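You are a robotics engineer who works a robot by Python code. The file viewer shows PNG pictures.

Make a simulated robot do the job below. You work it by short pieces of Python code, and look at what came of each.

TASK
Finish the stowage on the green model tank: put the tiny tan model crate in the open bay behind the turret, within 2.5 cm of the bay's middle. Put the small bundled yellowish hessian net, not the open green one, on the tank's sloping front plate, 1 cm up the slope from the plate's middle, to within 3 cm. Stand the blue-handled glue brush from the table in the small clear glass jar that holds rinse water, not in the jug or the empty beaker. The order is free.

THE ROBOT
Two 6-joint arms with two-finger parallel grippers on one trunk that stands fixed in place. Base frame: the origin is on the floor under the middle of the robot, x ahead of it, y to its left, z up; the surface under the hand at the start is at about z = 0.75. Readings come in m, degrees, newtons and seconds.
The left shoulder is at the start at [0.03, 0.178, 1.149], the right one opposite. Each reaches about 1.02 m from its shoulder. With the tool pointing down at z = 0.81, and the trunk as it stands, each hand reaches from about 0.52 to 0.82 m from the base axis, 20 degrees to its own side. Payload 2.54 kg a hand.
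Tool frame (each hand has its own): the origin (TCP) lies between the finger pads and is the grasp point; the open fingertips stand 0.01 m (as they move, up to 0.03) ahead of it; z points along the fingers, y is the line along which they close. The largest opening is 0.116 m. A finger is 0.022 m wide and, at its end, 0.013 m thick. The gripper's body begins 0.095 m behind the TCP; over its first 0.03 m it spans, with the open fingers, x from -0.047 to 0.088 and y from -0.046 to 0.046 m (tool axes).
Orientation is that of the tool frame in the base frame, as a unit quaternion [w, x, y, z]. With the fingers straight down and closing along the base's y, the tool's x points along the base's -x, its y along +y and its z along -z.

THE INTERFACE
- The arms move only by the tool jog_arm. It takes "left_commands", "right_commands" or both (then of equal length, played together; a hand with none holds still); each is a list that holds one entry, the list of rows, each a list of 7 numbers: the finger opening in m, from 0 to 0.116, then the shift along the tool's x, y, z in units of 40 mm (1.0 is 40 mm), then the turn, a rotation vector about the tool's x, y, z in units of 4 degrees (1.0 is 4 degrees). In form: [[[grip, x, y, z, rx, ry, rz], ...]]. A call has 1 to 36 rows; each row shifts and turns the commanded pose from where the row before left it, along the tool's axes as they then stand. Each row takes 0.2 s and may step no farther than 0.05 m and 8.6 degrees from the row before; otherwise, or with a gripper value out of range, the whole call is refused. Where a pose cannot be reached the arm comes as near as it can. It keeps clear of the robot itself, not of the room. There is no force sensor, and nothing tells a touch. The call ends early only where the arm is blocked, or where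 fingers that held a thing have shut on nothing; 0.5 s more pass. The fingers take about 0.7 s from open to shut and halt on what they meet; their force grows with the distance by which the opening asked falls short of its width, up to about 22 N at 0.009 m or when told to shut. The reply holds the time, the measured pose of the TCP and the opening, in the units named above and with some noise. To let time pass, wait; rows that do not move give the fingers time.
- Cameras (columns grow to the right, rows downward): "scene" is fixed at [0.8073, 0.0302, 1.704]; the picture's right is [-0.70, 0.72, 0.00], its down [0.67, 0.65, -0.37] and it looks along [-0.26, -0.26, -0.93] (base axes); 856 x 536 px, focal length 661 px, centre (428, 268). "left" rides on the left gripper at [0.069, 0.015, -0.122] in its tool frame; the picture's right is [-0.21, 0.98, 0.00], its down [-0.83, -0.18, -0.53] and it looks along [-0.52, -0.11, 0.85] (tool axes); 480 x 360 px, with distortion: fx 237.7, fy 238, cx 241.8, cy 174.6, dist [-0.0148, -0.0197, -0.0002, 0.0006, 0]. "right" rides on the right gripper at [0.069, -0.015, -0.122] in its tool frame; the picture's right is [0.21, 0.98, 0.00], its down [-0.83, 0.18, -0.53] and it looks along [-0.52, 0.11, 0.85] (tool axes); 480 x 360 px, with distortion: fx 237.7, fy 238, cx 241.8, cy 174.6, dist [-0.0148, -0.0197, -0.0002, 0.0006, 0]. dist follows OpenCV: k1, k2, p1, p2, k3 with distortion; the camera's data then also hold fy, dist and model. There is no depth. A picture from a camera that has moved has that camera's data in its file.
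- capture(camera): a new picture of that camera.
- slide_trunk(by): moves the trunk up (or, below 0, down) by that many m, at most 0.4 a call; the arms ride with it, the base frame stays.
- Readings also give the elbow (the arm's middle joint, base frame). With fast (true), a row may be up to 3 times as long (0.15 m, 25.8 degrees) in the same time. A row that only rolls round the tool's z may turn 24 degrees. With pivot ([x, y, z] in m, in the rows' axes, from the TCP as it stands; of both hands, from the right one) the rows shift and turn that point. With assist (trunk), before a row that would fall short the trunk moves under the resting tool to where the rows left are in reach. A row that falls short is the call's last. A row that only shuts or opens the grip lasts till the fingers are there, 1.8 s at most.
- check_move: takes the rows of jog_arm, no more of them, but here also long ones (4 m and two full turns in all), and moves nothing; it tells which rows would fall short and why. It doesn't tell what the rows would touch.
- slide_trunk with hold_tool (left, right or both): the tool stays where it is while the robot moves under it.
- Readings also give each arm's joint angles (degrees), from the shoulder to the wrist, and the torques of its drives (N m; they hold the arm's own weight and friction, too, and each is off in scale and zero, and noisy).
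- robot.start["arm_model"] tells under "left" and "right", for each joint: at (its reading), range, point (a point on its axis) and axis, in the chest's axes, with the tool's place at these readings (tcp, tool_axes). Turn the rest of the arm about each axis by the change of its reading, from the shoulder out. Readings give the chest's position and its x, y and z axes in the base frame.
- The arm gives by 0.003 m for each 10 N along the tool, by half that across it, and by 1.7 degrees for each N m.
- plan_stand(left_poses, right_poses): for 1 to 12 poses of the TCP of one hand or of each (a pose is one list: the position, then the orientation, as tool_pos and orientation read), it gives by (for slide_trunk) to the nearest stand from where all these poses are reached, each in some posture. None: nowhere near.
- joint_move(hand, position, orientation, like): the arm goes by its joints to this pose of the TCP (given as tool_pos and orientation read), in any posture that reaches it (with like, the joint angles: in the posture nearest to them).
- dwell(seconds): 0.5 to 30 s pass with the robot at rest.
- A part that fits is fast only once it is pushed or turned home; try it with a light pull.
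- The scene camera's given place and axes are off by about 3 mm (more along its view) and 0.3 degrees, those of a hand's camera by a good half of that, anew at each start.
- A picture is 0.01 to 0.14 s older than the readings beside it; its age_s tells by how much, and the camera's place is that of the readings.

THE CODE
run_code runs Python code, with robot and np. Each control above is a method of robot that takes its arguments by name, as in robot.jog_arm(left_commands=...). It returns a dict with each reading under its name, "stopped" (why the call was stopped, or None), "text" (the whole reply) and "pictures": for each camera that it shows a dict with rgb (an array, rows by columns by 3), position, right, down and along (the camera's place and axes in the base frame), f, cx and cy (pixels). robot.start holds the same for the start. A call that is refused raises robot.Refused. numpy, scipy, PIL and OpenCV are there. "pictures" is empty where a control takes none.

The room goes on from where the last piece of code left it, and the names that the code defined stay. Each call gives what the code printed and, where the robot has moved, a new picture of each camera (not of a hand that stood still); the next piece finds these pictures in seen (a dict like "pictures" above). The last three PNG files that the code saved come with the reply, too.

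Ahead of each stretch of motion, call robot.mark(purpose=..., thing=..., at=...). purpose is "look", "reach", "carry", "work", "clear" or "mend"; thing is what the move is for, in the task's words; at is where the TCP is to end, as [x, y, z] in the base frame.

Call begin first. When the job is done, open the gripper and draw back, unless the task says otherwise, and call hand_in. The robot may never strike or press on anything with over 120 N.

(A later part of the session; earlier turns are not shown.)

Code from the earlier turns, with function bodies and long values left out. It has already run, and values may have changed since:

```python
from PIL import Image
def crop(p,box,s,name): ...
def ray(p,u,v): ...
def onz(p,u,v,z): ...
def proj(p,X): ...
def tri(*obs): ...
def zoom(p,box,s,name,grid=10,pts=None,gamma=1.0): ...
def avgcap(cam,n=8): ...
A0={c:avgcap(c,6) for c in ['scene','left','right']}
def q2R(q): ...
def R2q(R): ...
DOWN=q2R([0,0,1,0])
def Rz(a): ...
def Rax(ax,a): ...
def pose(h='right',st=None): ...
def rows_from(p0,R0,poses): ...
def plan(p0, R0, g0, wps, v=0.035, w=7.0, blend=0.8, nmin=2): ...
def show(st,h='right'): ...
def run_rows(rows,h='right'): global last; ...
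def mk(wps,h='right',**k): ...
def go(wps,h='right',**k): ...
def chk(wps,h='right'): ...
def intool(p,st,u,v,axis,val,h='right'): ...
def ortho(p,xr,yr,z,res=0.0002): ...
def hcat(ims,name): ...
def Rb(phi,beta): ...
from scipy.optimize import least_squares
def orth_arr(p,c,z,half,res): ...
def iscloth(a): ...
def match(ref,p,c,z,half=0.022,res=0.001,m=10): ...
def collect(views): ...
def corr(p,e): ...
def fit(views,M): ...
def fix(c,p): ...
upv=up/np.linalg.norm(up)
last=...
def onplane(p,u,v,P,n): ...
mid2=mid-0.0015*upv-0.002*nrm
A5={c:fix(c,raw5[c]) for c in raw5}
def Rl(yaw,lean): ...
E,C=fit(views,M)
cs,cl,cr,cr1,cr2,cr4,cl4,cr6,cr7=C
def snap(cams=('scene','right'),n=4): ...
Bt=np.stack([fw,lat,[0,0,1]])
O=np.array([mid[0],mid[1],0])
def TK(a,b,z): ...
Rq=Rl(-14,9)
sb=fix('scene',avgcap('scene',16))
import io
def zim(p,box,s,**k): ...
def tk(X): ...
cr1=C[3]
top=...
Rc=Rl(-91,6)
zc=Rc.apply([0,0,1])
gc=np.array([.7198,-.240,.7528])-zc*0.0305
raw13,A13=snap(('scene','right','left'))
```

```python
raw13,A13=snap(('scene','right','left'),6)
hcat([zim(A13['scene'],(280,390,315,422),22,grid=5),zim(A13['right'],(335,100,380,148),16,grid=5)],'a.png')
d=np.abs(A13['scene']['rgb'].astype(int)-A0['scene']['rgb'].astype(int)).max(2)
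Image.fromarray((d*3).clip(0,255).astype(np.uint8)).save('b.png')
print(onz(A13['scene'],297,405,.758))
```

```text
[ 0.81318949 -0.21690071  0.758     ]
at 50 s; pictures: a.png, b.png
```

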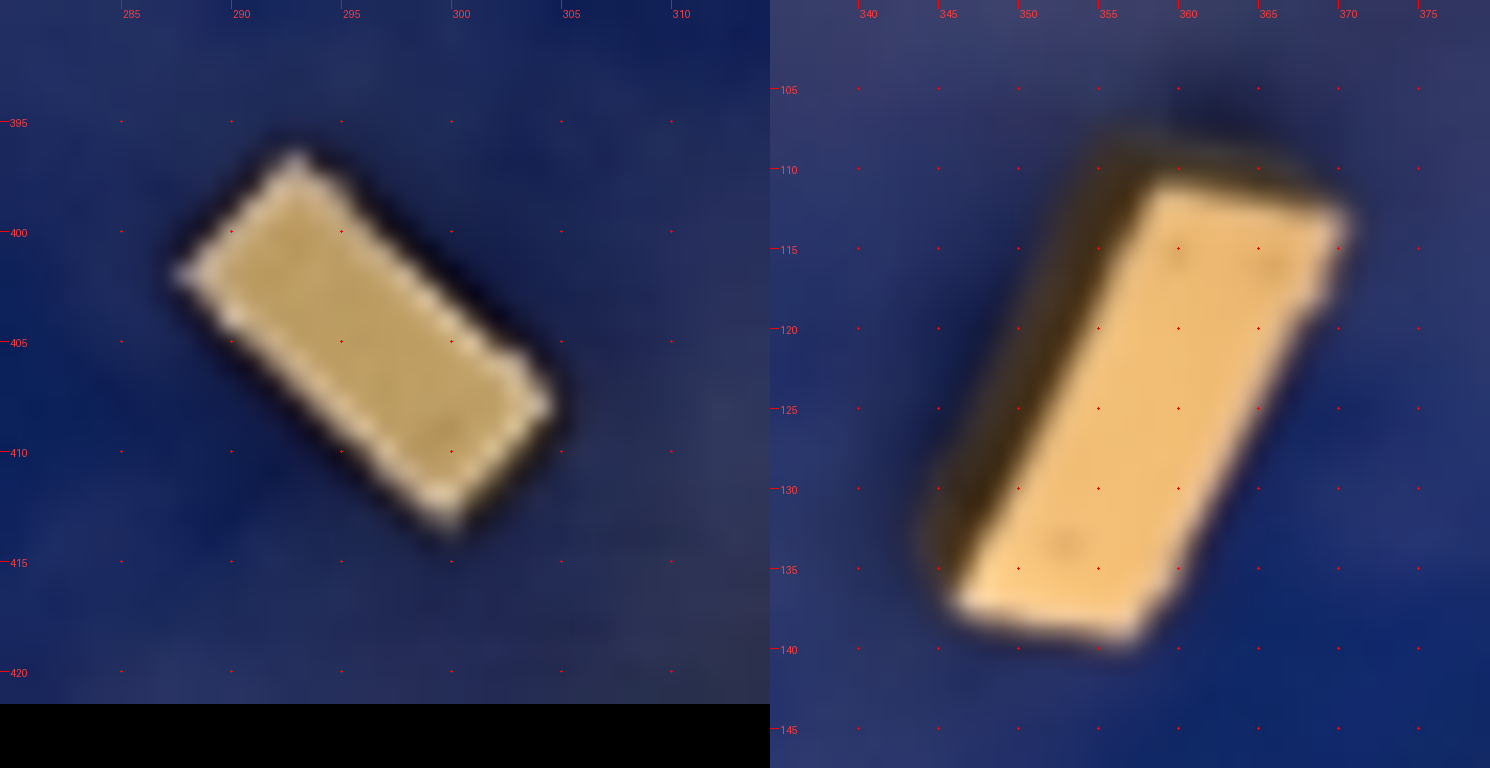

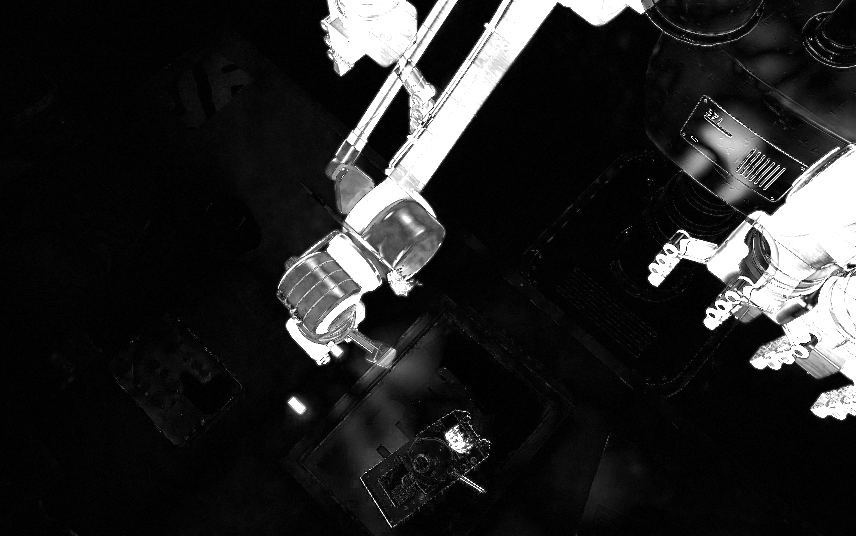

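```python
s13,r13=A13['scene'],A13['right']
top=[tri((s13,*a),(r13,*b)) for a,b in (((287.2,402),(357.5,140.3)),((292.8,396),(345.3,137.8)),((305,407.8),(358.5,110.7)),((299.8,413.7),(371.3,112.7)))]
print(top);top=np.array([a[0] for a in top]);cc=top.mean(0);ax=(top[2]+top[3]-top[0]-top[1]);print(cc,np.degrees(np.arctan2(ax[1],ax[0])))
Rc=Rax([0,1,0],-8)*Rl(-90,0);zc=Rc.apply([0,0,1])
gc=np.array([cc[0],cc[1],.7533])-zc*0.0305
chk([(gc-zc*.03,Rc,.024),(gc,Rc,.024)])
robot.mark(purpose='reach',thing='tiny tan model crate',at=[float(a) for a in gc])
last=robot.slide_trunk(by=-0.09,hold_tool='right');show(last)
chk([(gc-zc*.03,Rc,.024),(gc,Rc,.024)])
go([(gc-zc*0.028,Rc,.024)],v=0.028)
st14=last;raw14,A14=snap(('scene','right'))
zoom(A14['right'],(200,85,290,175),10,'a.png',pts=top)
```

```text
[(array([ 0.82  , -0.2301,  0.7584]), [0.0001, 0.0001]), (array([ 0.8089, -0.2305,  0.7582]), [0.0002, 0.0002]), (array([ 0.8079, -0.2058,  0.7582]), [0.0001, 0.0001]), (array([ 0.8186, -0.205 ,  0.7582]), [0.0002, 0.0002])]
[ 0.81385 -0.21785  0.75825] 92.7591076586201
right hand would fall short: row 2 (row 2: joint 2 at its end (1 is at the shoulder); short by 0.012 m and 0.0 degrees; the last pose is in reach with the trunk moved by -0.05 m; with assist the robot looks for a place from which the rows are in reach)
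t 51.9 stop None pos [ 0.7202 -0.2313  0.8232] z [ 0.003 -0.103 -0.995] x [ 0.019  0.995 -0.103] open 0.0313 
  j [2.3, 59.8, 0.0, 120.8, -6.0, 89.4, 88.7] tq [1.27, -35.7, -2.3, -15.73, -0.09, 0.14, -0.06] chest [0.0038, -0.0018, 1.0577]
every row is in reach
t 53.6 stop None pos [ 0.8045 -0.2186  0.8114] z [ 0.136  0.    -0.991] x [0. 1. 0.] open 0.0238 
  j [3.0, 71.2, 0.0, 110.8, 0.4, 82.1, 86.9] tq [1.48, -40.05, -2.14, -16.88, 0.11, -0.11, -0.05] chest [0.004, -0.0019, 1.0577]
at 54 s; pictures: scene, right, left, a.png
```

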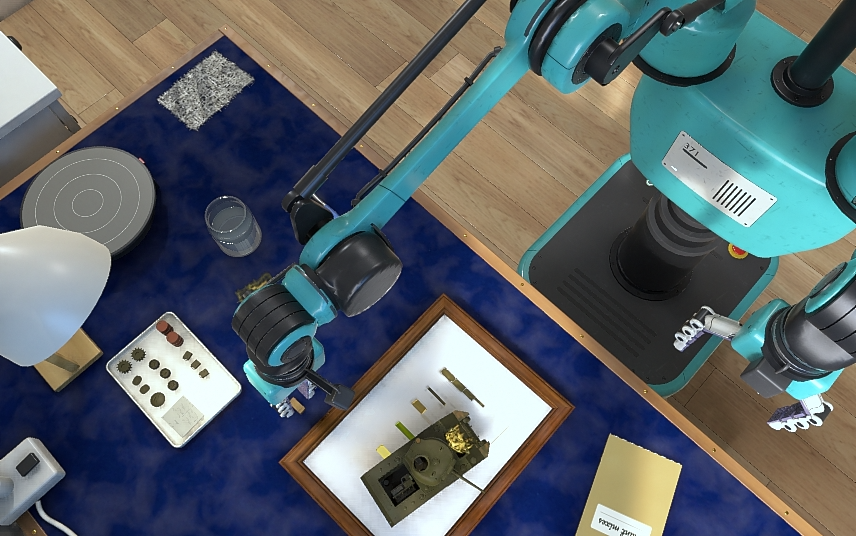

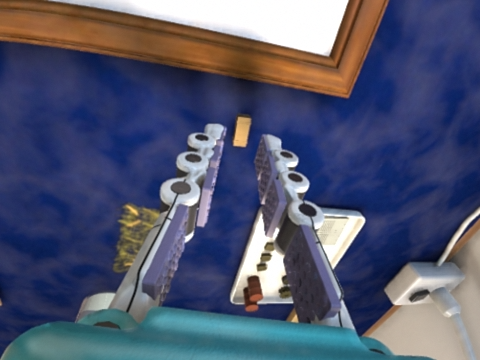

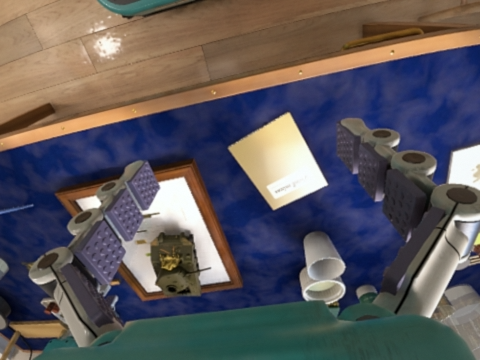

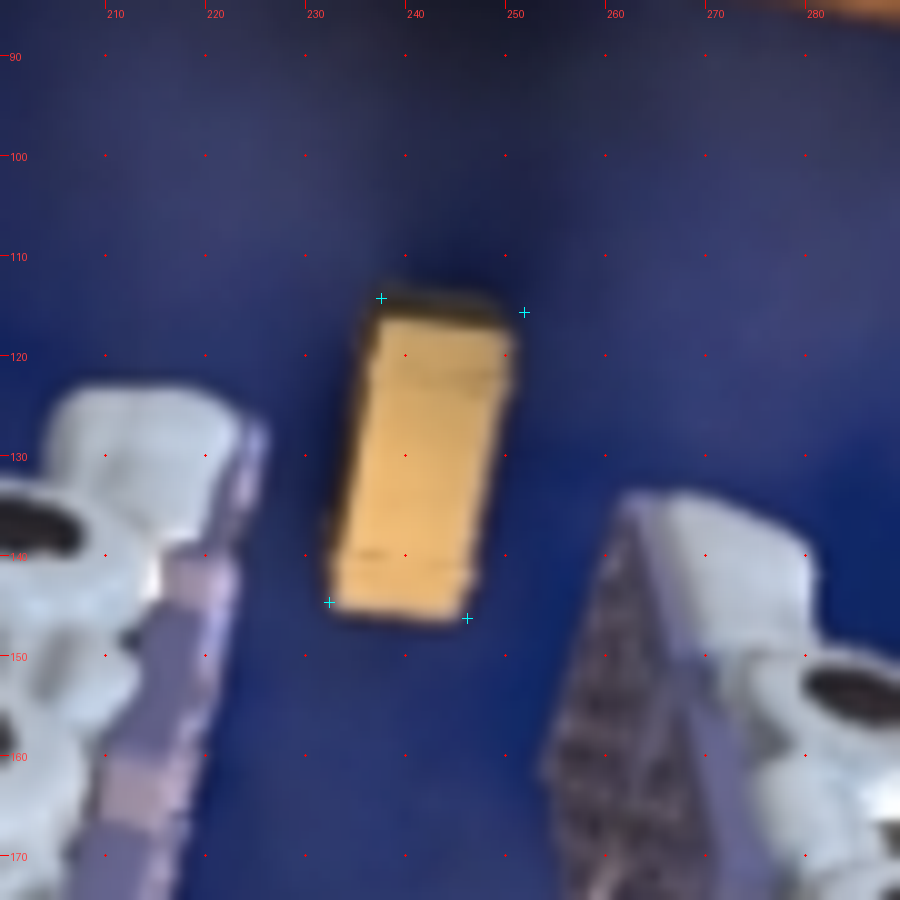

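```python
Rc=Rax([0,1,0],-7)*Rl(-87.5,0);zc=Rc.apply([0,0,1])
gc=np.array([.8136,-.2185,.7528])-zc*0.030
rows=mk([(gc,Rc,.021)],v=0.012)+[[0.003,0,0,0,0,0,0]]
t=robot.check_move(right_commands=[rows])['text'];print(t,gc)
if t.startswith('every'):
    robot.mark(purpose='reach',thing='tiny tan model crate',at=[float(a) for a in gc])
    run_rows(rows)
    st15=last;raw15,A15=snap(('scene','right'))
    zoom(A15['right'],(200,100,290,190),10,'a.png',pts=top)
```

```text
every row is in reach [ 0.80994392 -0.2185      0.78257638]
t 55.8 stop None pos [ 0.812  -0.219   0.7815] z [ 0.123 -0.002 -0.992] x [-0.041  0.999 -0.007] open 0.0107 
  j [3.0, 76.2, 0.0, 110.6, 0.3, 82.7, 84.5] tq [-0.07, -38.91, -2.27, -17.0, 0.18, 0.05, -0.01] chest [0.0038, -0.0019, 1.0577]
at 56 s; pictures: scene, right, a.png
```

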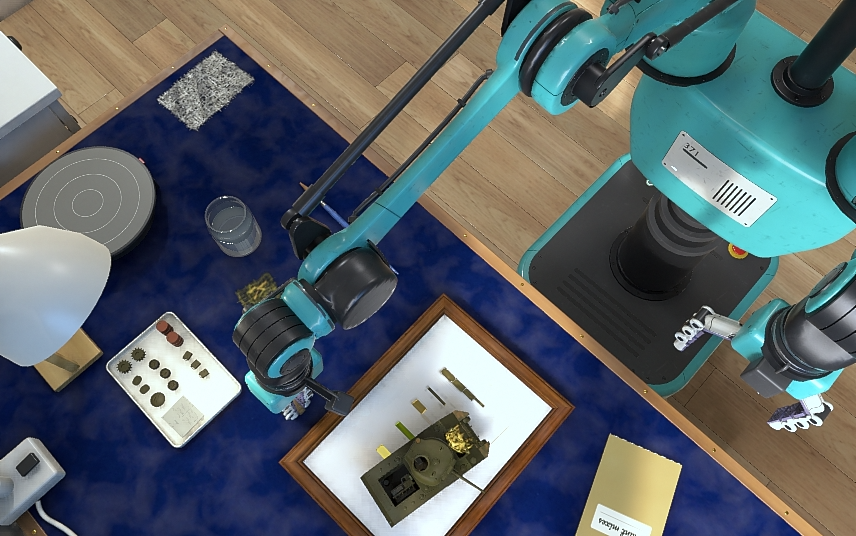

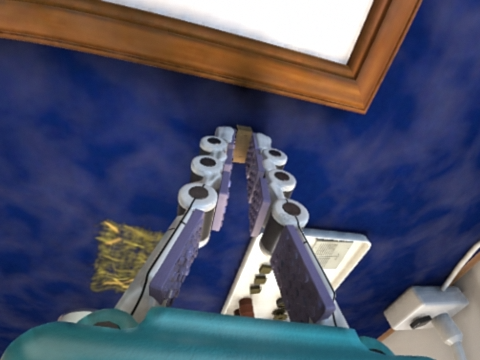

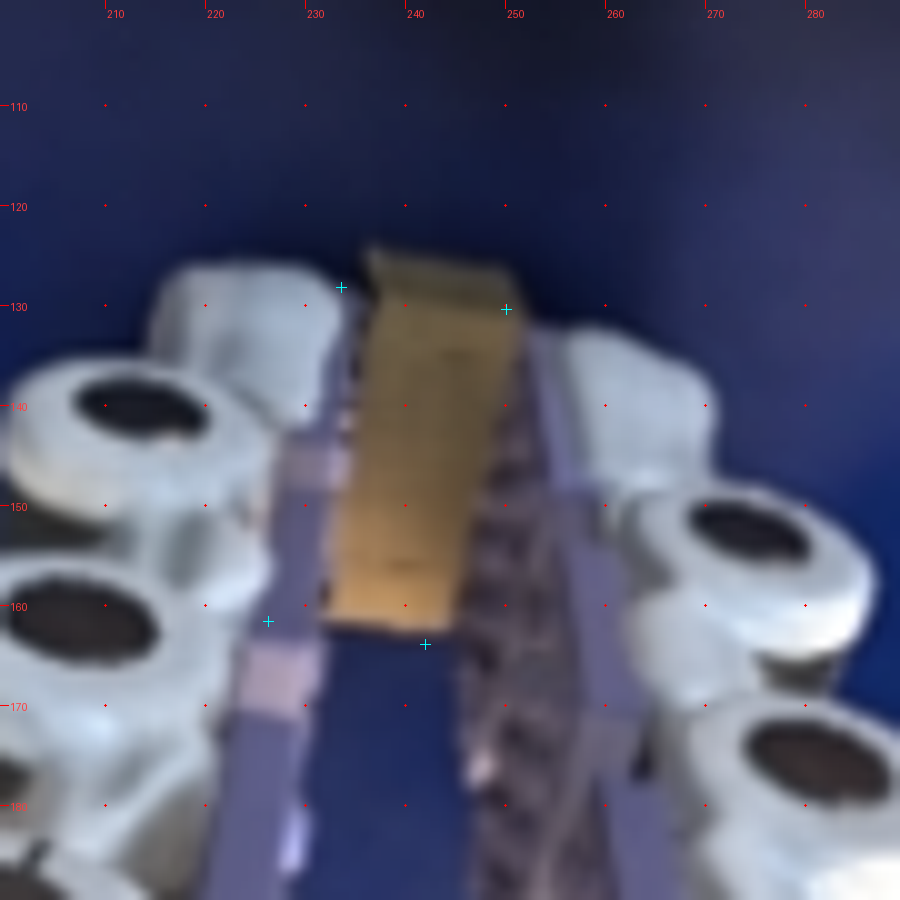

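```python
Rb_=Rl(-10.3,6.5);zb=Rb_.apply([0,0,1])
hv=TK(101,-1,.838)-zb*0.030
rows=mk([([.806,-.212,.825],Rax([0,1,0],-8)*Rl(-82,0),.003),([.795,-.12,.872],Rax([0,1,0],-8)*Rl(-42,0),.003),(hv,Rb_,.003)],v=0.026,w=7,blend=0.7)
t=robot.check_move(right_commands=[rows])['text'];print(t,len(rows))
if t.startswith('every'):
    robot.mark(purpose='carry',thing='tiny tan model crate',at=[float(a) for a in TK(100,-1,.805)-zb*0.030])
    run_rows(rows)
    st16=last;raw16,A16=snap(('scene','right','left'),8)
    zoom(A16['right'],(195,90,295,190),10,'a.png',gamma=.55,pts=[TK(119.7,-20.3,.807),TK(119.7,19.4,.807),TK(81.5,19.4,.811),TK(81.5,-20,.811)])
    zoom(A16['scene'],(360,440,460,536),10,'b.png',gamma=.55)
```

```text
every row is in reach 14
t 59.7 stop None pos [ 0.7861 -0.0332  0.8677] z [ 0.111 -0.018 -0.994] x [-0.978  0.175 -0.112] open 0.0107 
  j [-11.7, 66.7, 0.0, 105.1, -2.4, 83.8, 21.9] tq [1.61, -38.99, -2.36, -17.96, 0.01, -0.03, -0.03] chest [0.0042, 0.0008, 1.0576]
at 60 s; pictures: scene, right, a.png, b.png
```

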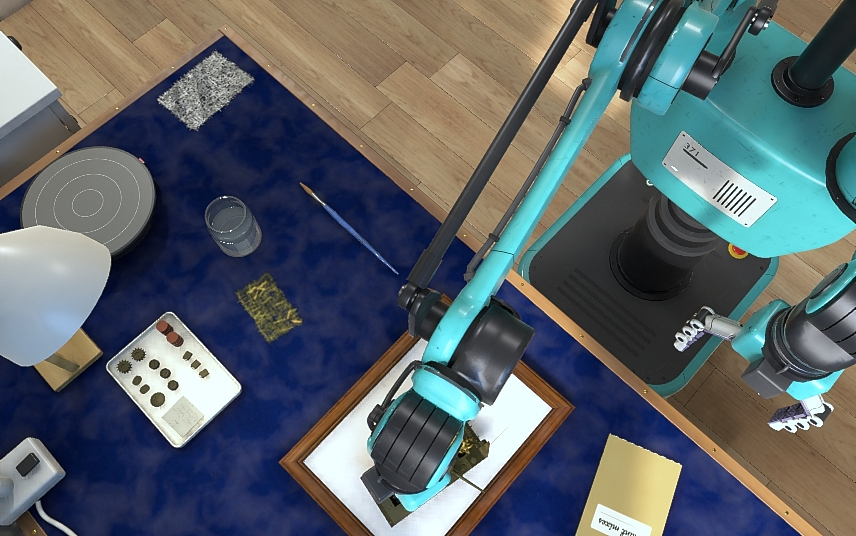

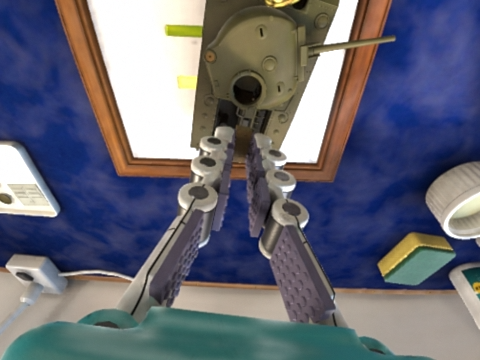

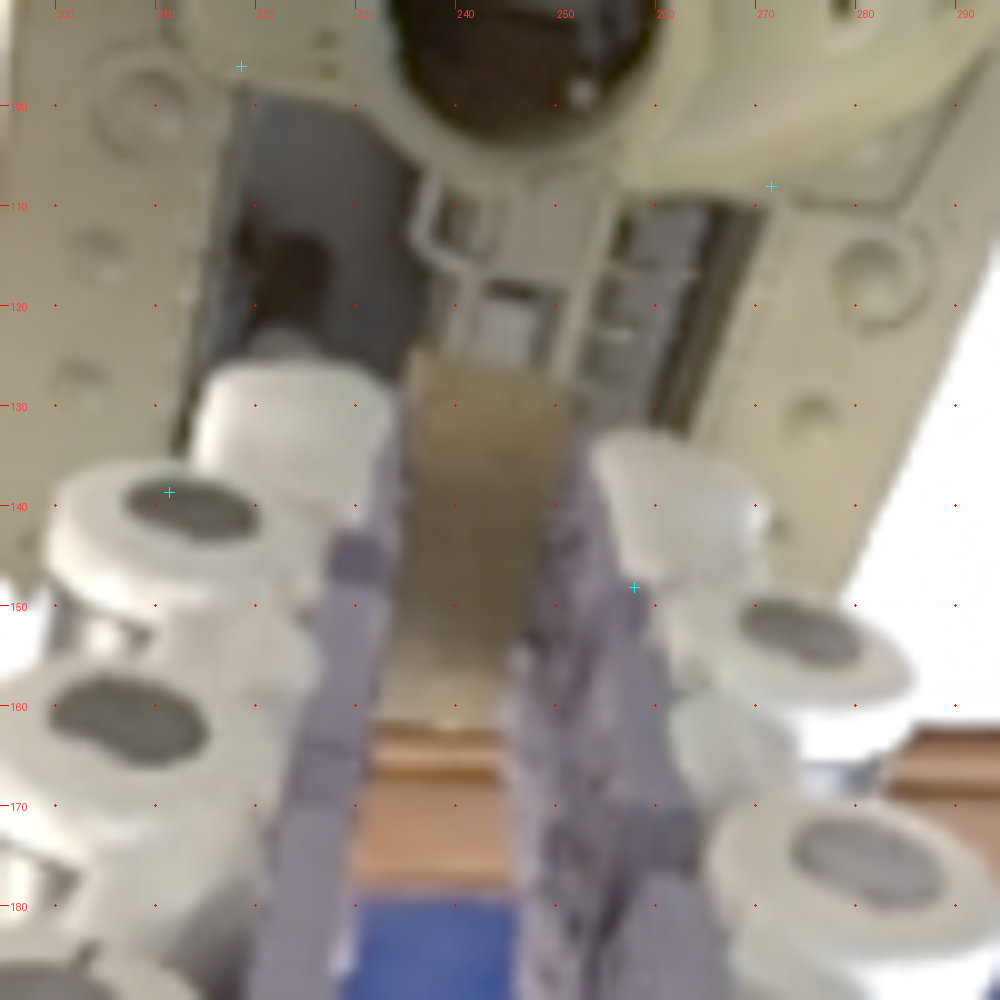

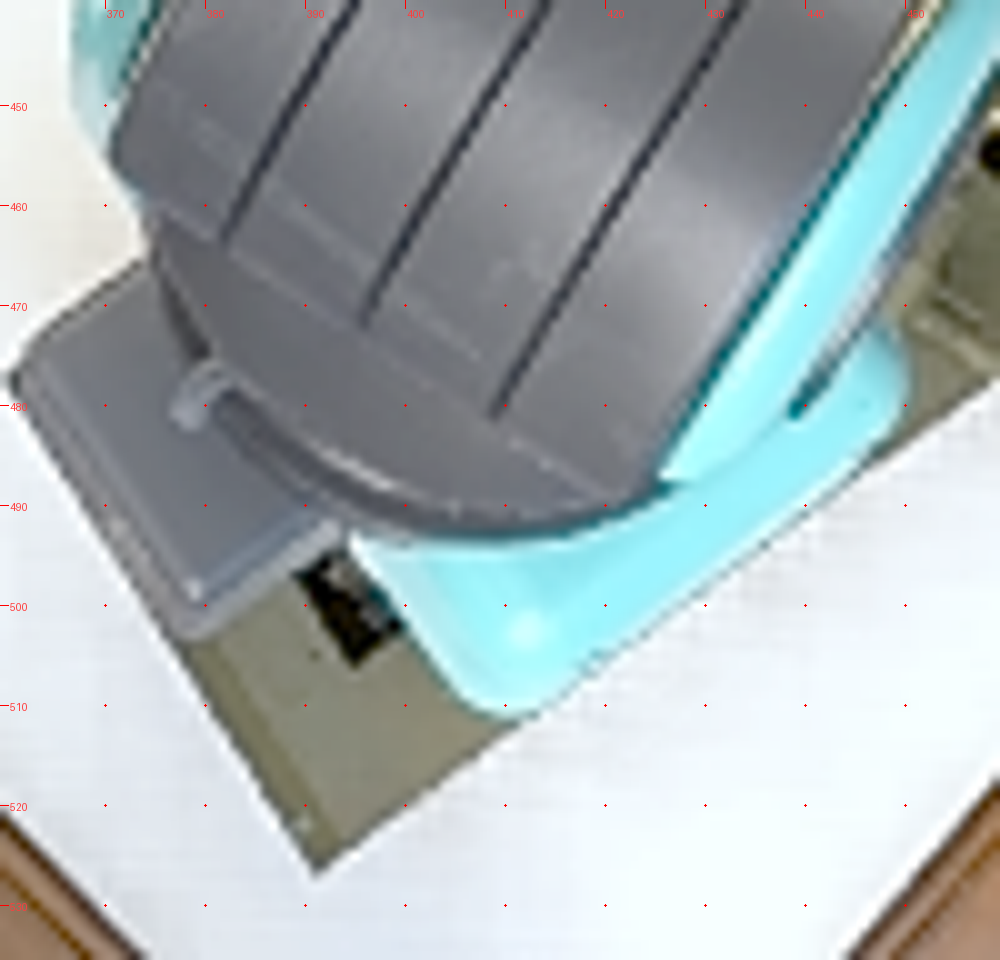

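```python
r16=A16['right'];t,R=pose();print('tip',tk(t+R.apply([0,0,.030])))
for nm,X in (('pipe bend',tri((sb,400.8,478.8),(r16,236.3,113.3))),('grey block front mid',tri((sb,401.3,485.5),(r16,245.7,120))),('green block rear mid',tri((sb,403.3,485),(r16,246.3,117.3))),
             ('cleaner top',tri((sb,385.6,481.8),(r16,222.8,126))),('cleaner base front',tri((sb,388.8,481),(r16,224,112.5))),
             ('cap R',tri((sb,397,459),(r16,208.7,99.8))),('cap L',tri((sb,421.5,496.3),(r16,282.3,117.2))),('cap L2',tri((sb,413,502),(r16,275.5,131.5))),('engine L front',tri((sb,414.5,489.5),(r16,265.5,110.5)))):
    print(nm,X,tk(X[0]))
for uv,z in (((218,99),.8105),((212,132),.8075),((272,110),.8105),((264,132),.8085)): print(tk(onz(r16,*uv,z)))
print('cupola rear',tk(onz(r16,244,107,.834)))
print('crate top corners',[intool(A15['right'],st15,*uv,2,.0235) for uv in ((237.5,129),(252,131),(232,161.5),(245,162.5))])
hcat([zim(r16,(205,92,280,142),14,gamma=.5,grid=5),zim(A16['left'],(150,235,215,305),10,gamma=.6,grid=5)],'a.png')
```

```text
tip [1.010e+02 3.000e-01 8.379e+02]
pipe bend (array([ 0.7826, -0.0373,  0.8029]), [0.0003, 0.0003]) [ 94.9  -4.4 802.9]
grey block front mid (array([ 0.788 , -0.0303,  0.803 ]), [0.0004, 0.0004]) [ 99.    3.4 803. ]
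green block rear mid (array([ 0.7858, -0.0294,  0.8025]), [0.0001, 0.0001]) [ 96.7   3.9 802.5]
cleaner top (array([ 0.7989, -0.0492,  0.7939]), [0.0001, 0.0001]) [113.1 -13.2 793.9]
cleaner base front (array([ 0.7951, -0.0491,  0.775 ]), [0.0004, 0.0004]) [109.3 -13.8 775. ]
cap R (array([ 0.7689, -0.0572,  0.8129]), [0.0001, 0.0001]) [ 85.  -26.5 812.9]
cap L (array([ 0.7797, -0.0026,  0.8121]), [0.0003, 0.0003]) [ 85.9  29.2 812.1]
cap L2 (array([ 0.7921, -0.0058,  0.8114]), [0.0005, 0.0005]) [ 98.6  28.3 811.4]
engine L front (array([ 0.7796, -0.0149,  0.802 ]), [0.0, 0.0]) [ 88.   17.1 802. ]
[ 83.9 -20.2 810.5]
[113.1 -20.7 807.5]
[ 83.   20.1 810.5]
[102.9  19.8 808.5]
cupola rear [ 75.7  -2.4 834. ]
crate top corners [array([ 0.0132, -0.0039,  0.0235]), array([0.0139, 0.0054, 0.0235]), array([-0.0106, -0.0026,  0.0235]), array([-0.0094,  0.0063,  0.0235])]
at 60 s; pictures: a.png
```

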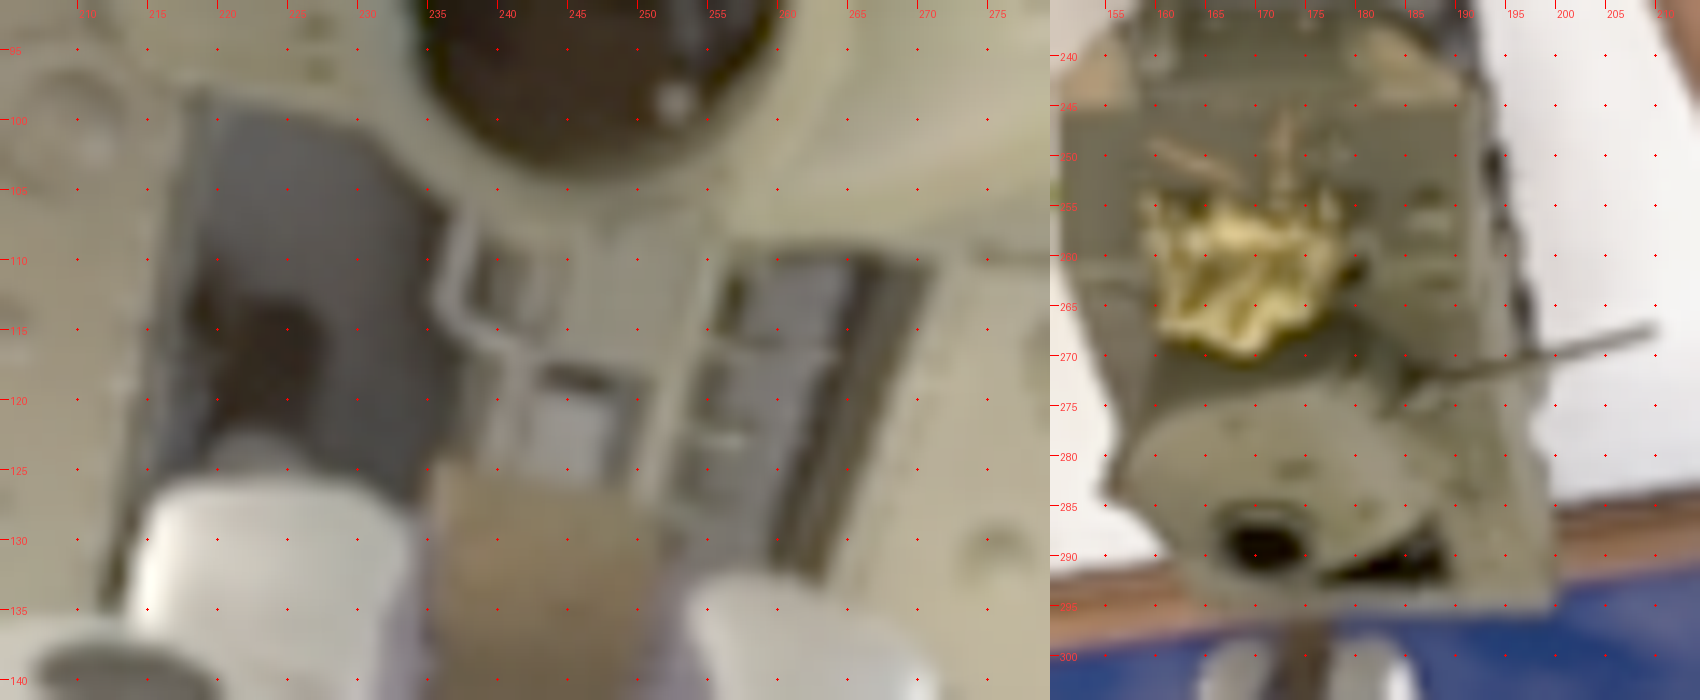

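```python
tg=TK(101.8,0.8,.8065)-zb*0.030
robot.mark(purpose='carry',thing='tiny tan model crate',at=[float(a) for a in tg])
go([(tg,Rb_,.003)],v=0.007)
st17=last;raw17,A17=snap(('scene','right','left'),6)
t,R=pose();print('tip',tk(t+R.apply([0,0,.030])))
zoom(A17['right'],(195,90,295,190),10,'a.png',gamma=.55,pts=[TK(119.7,-20.3,.807),TK(119.7,19.4,.807),TK(81.5,19.4,.811),TK(81.5,-20,.811),TK(85,-26.5,.8129),TK(85.9,29.2,.8121)])
hcat([zim(p['left'],(150,235,215,305),10,gamma=.6,grid=5) for p in (A16,A17)],'b.png')
```

```text
t 61.5 stop None pos [ 0.7868 -0.0343  0.8372] z [ 0.111 -0.018 -0.994] x [-0.978  0.175 -0.112] open 0.0107 
  j [-11.6, 69.1, 0.0, 108.0, -2.4, 83.7, 21.8] tq [1.62, -38.81, -2.45, -17.17, 0.01, 0.03, -0.06] chest [0.0043, 0.0008, 1.0576]
tip [ 1.019e+02 -7.000e-01  8.074e+02]
at 61 s; pictures: scene, right, a.png, b.png
```

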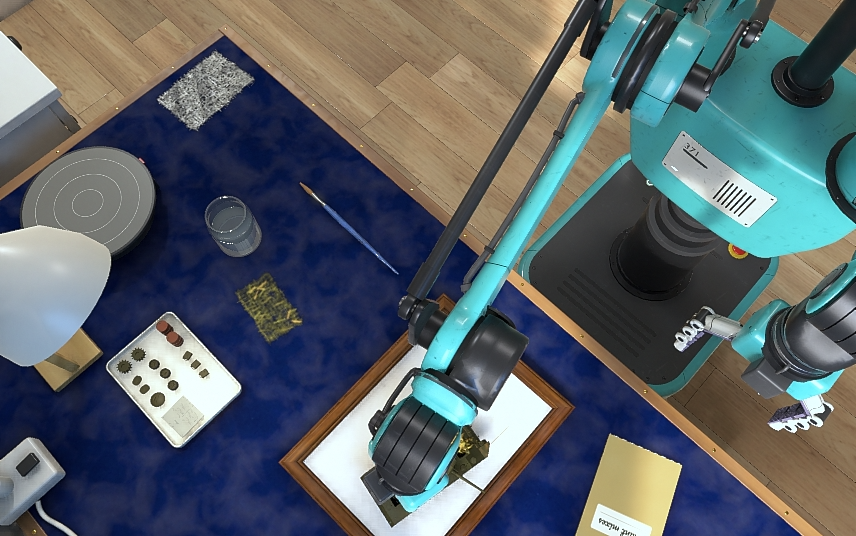

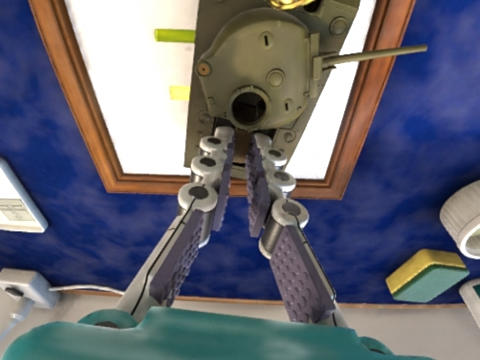

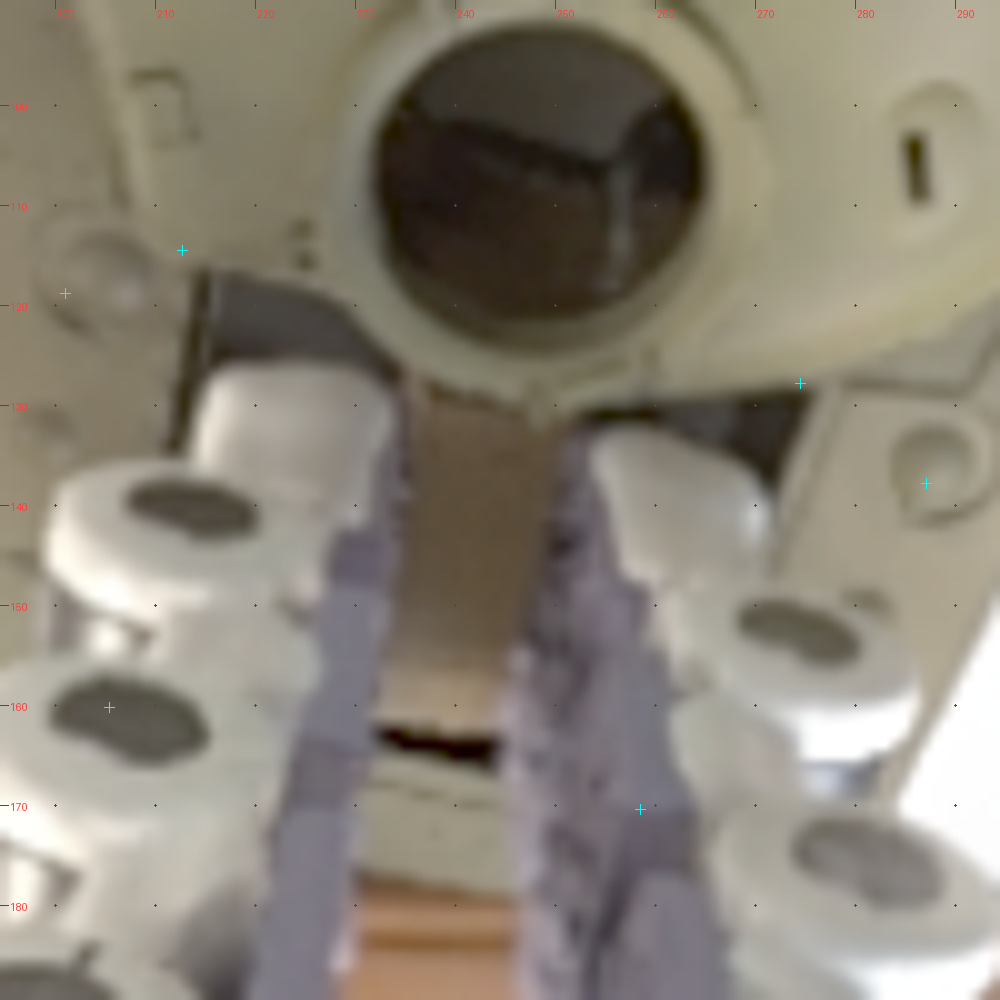

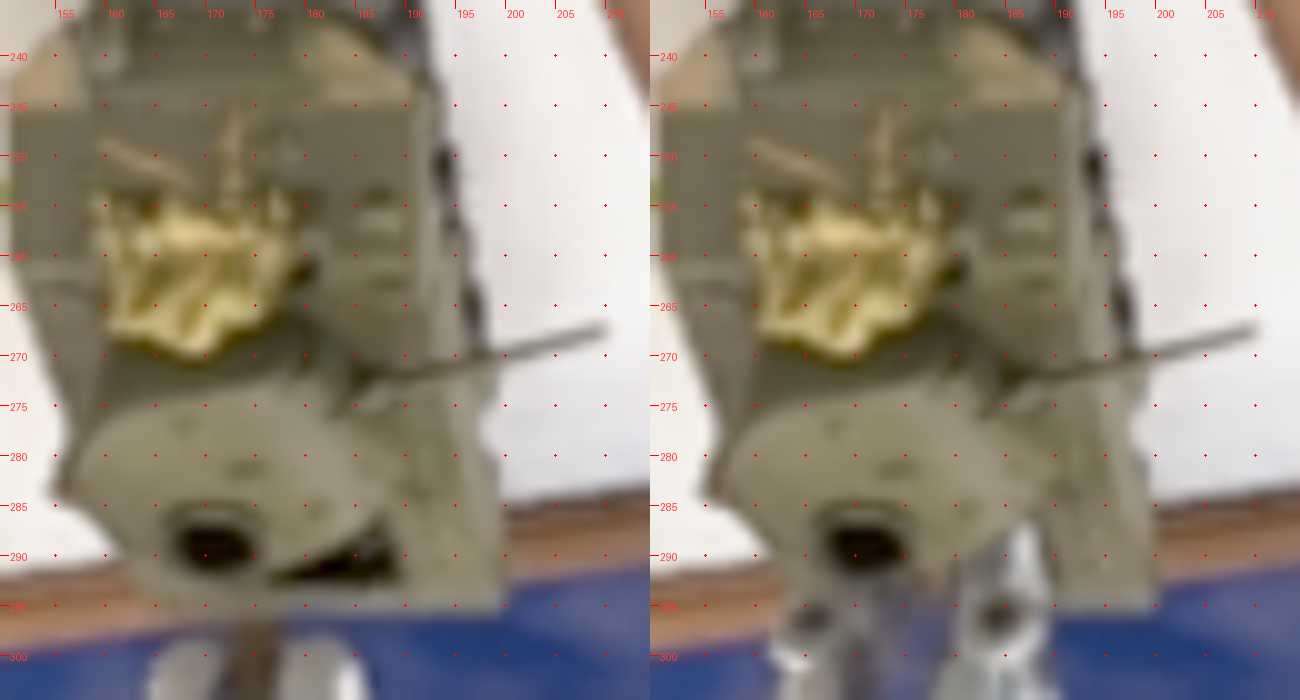

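```python
robot.mark(purpose='clear',thing='tiny tan model crate',at=[float(a) for a in tg+np.array([0,0,.04])])
upd=R.inv().apply([0,0,1])/40
rows=[[.003,0,.02,.03,0,0,0],[.003,0,0,0,0,0,0],[.014,0,0,0,0,0,0],[.014,0,0,0,0,0,0]]
rows+=[[g]+[float(x) for x in upd*a]+[0,0,0] for g,a in ((.014,2),(.014,4),(.014,7),(.018,10),(.022,10),(.026,7))]
run_rows(rows)
st18=last;raw18,A18=snap(('scene','right','left'),6)
t,R=pose();print('tip',tk(t+R.apply([0,0,.030])))
zoom(A18['right'],(195,75,295,165),11,'a.png',gamma=.55,pts=[TK(119.7,-20.3,.807),TK(119.7,19.4,.807),TK(81.5,19.4,.811),TK(81.5,-20,.811),TK(85,-26.5,.8129),TK(85.9,29.2,.8121)])
hcat([zim(p['left'],(150,235,215,305),10,gamma=.6,grid=5) for p in (A16,A18)],'b.png')
```

```text
t 64.1 stop None pos [ 0.7854 -0.0323  0.8748] z [ 0.11  -0.02  -0.994] x [-0.978  0.174 -0.112] open 0.0261 
  j [-11.7, 66.5, 0.0, 103.8, -2.5, 83.9, 21.9] tq [1.78, -39.57, -2.33, -17.83, 0.0, -0.04, -0.03] chest [0.0042, 0.0008, 1.0576]
tip [100.1   1.  845. ]
at 64 s; pictures: scene, right, a.png, b.png
```

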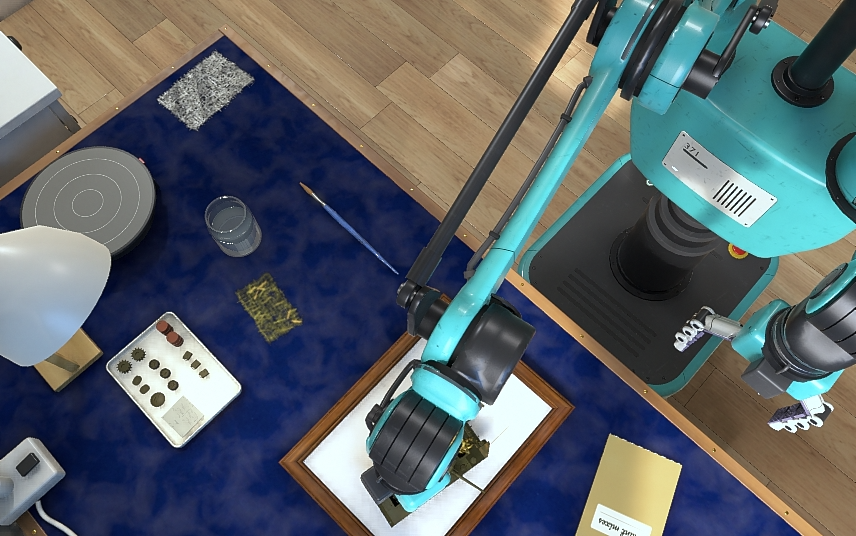

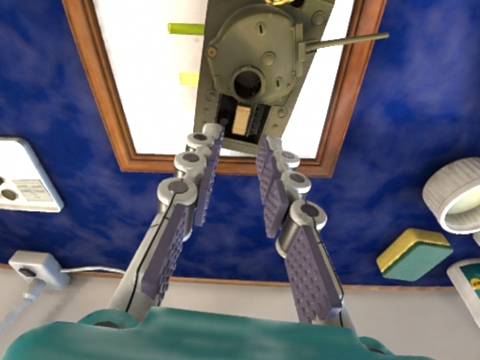

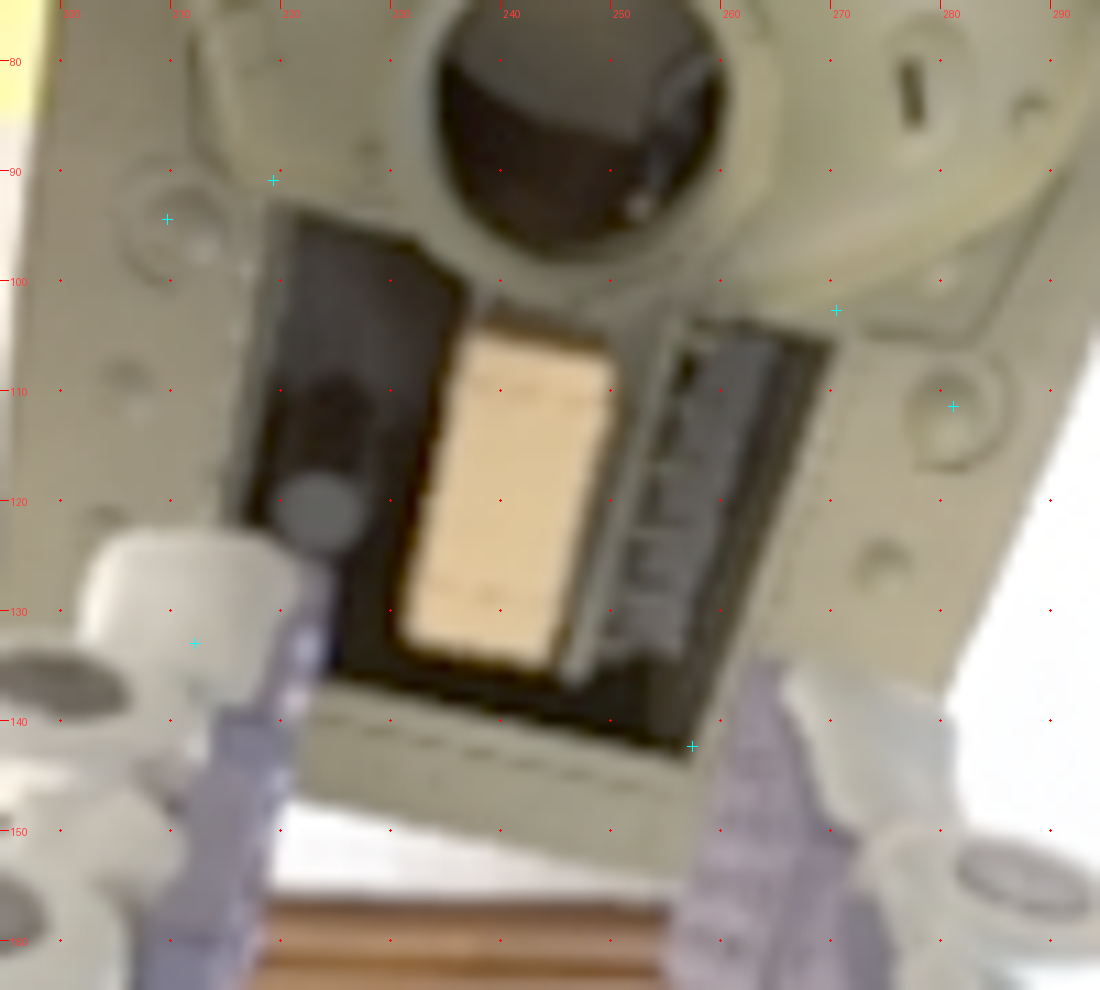

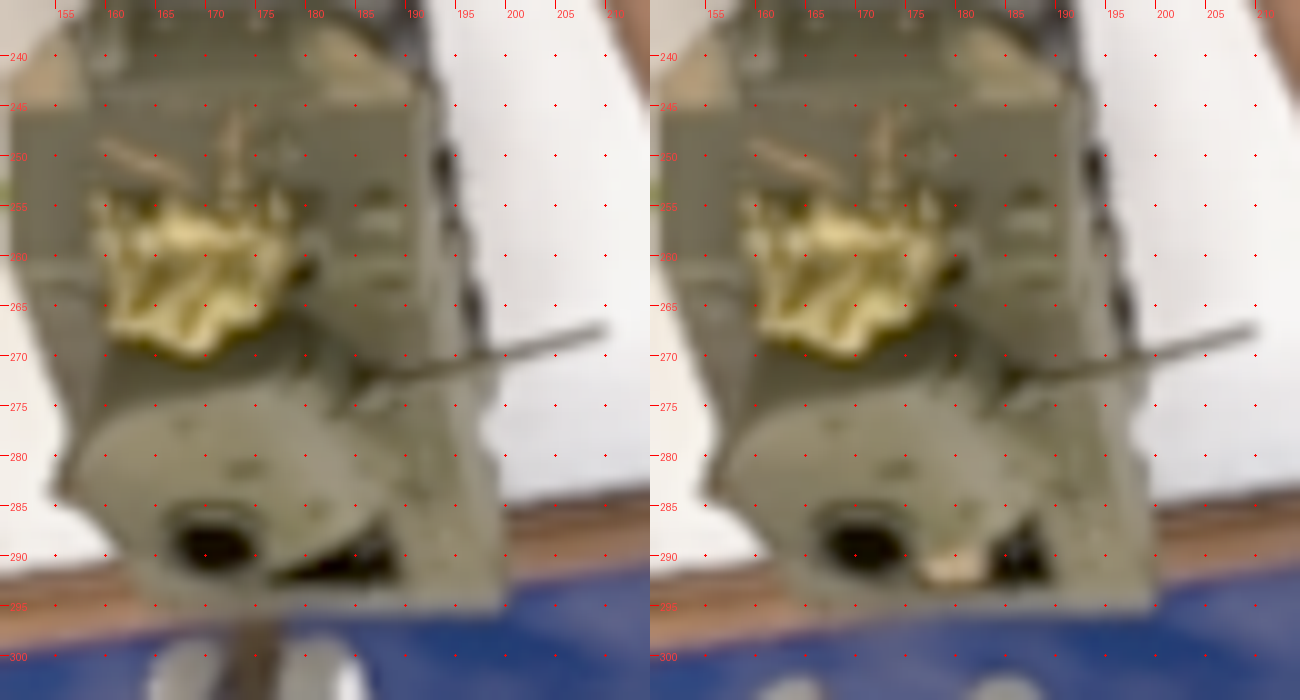

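```python
s18=A18['scene']
cs,cl,cr,cr1=C[:4]
btip=tri((cs,299.3,182),(cr1,227.5,284.5),(cl,3.5,191),(cr,153.8,101.7));bend=tri((s18,398,273.5),(A13['right'],60.5,110.5),(fix('left',avgcap('left',1)),33.5,205.5))
print(btip,bend)
jr=tri((cs,224.9,213.9),(cl,18,256.2),(cr,140,187.6));print(jr)
rim=np.array([onz(cs,*uv,jr[0][2]) for uv in ((205,216),(228,196),(244.7,212),(222,231.8),(210,202.5),(240,225),(210,227.5),(240,200.5))])
f=least_squares(lambda x:np.linalg.norm(rim[:,:2]-x[:2],axis=1)-x[2],[.7,-.48,.03]);print(f.x,f.fun.round(4));J=np.array([f.x[0],f.x[1],0])
print('base radius',[np.linalg.norm(onz(cs,*uv,.751)[:2]-J[:2]).round(4) for uv in ((238,256.8),(250,253),(259.5,243.5),(226,254))])
print('inner floor',[[np.linalg.norm(onz(cs,*uv,z)[:2]-J[:2]).round(4) for uv in ((238,251),(248,247),(255.3,235),(238,216),(219,230))] for z in (.755,.758,.761)])
def Rb(phi,beta): return Rz(phi)*Rax([0,1,0],-beta)*Rz(180)*DOWN
tipT=np.array([-.135,0,.026])
def bytip(p,R): return np.array(p)-R.apply(tipT)
phi=45;u=np.array([np.cos(np.radians(phi)),np.sin(np.radians(phi)),0]);Z=np.array([0,0,1.])
gb=np.array([.571,-.349,.782])
W=[(gb+Z*.03,Rb(90,0),.026),(gb,Rb(90,0),.026),(gb+Z*.05,Rb(90,0),.0),(bytip(J+Z*.86,Rb(phi,72)),Rb(phi,72),0),(bytip(J-u*.015+Z*.79,Rb(phi,68)),Rb(phi,68),0),(bytip(J-u*.028+Z*.758,Rb(phi,55)),Rb(phi,55),0)]
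for w in W: print(w[0].round(3))
chk(W)
```

```text
(array([ 0.5703, -0.4832,  0.7568]), [0.0003, 0.0003, 0.0005, 0.0003]) (array([ 0.5713, -0.2572,  0.7529]), [0.0006, 0.0004, 0.0003])
(array([ 0.7002, -0.4799,  0.8341]), [0.0002, 0.0005, 0.0007])
[ 0.70020528 -0.48022395  0.02931292] [-0.0005 -0.0003 -0.0005 -0.0002  0.0008  0.0008 -0.     -0.    ]
base radius [np.float64(0.0336), np.float64(0.033), np.float64(0.0338), np.float64(0.0343)]
inner floor [[np.float64(0.0255), np.float64(0.0244), np.float64(0.0252), np.float64(0.0355), np.float64(0.0345)], [np.float64(0.0268), np.float64(0.026), np.float64(0.026), np.float64(0.0339), np.float64(0.0331)], [np.float64(0.0281), np.float64(0.0275), np.float64(0.0269), np.float64(0.0323), np.float64(0.0318)]]
[ 0.571 -0.349  0.812]
[ 0.571 -0.349  0.782]
[ 0.571 -0.349  0.832]
[ 0.712 -0.468  0.996]
[ 0.708 -0.472  0.925]
[ 0.72  -0.46   0.883]
every row is in reach
at 64 s; pictures: scene
```

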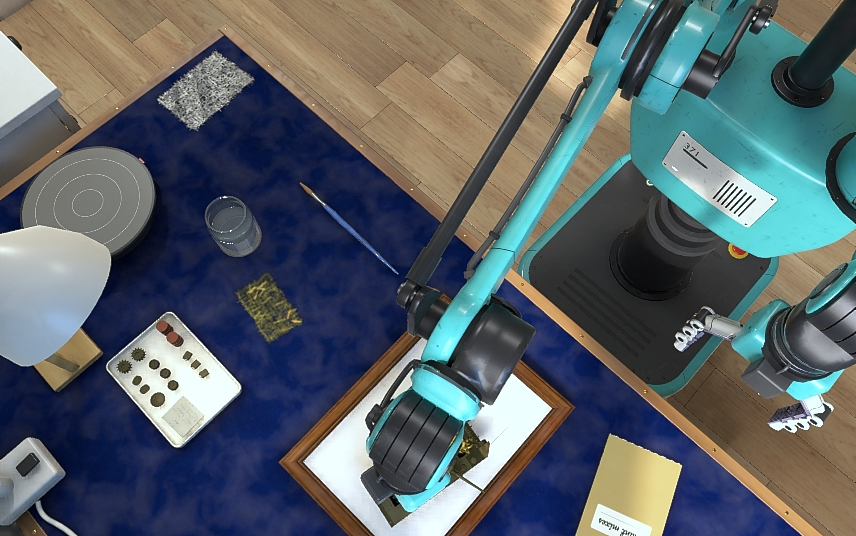

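```python
gb=np.array([.571,-.352,.7818])
robot.mark(purpose='reach',thing='blue-handled glue brush',at=[float(a) for a in gb])
go([([.762,-.085,.888],Rl(-24,5),.026),([.60,-.315,.85],Rl(-82,1),.026),(gb+Z*.03,Rb(90,0),.026)],v=0.036,w=7.5)
st19=last;raw19,A19=snap(('scene','right'),6)
zoom(A19['right'],(195,0,295,260),4,'a.png',pts=[btip[0],bend[0],[.571,-.352,.7546]])
zoom(A19['scene'],(355,400,500,536),8,'b.png',gamma=.7,pts=[mid2+.01*upv,TK(100.5,-.3,.809)])
```

```text
t 68.1 stop None pos [ 0.5714 -0.3506  0.8109] z [ 0.007  0.001 -1.   ] x [0.003 1.    0.001] open 0.0261 
  j [17.8, 45.3, 0.0, 139.7, 0.1, 89.5, 72.3] tq [0.95, -30.46, -2.42, -12.81, 0.04, 0.09, 0.0] chest [0.0034, -0.0008, 1.0572]
at 68 s; pictures: scene, right, a.png, b.png
```

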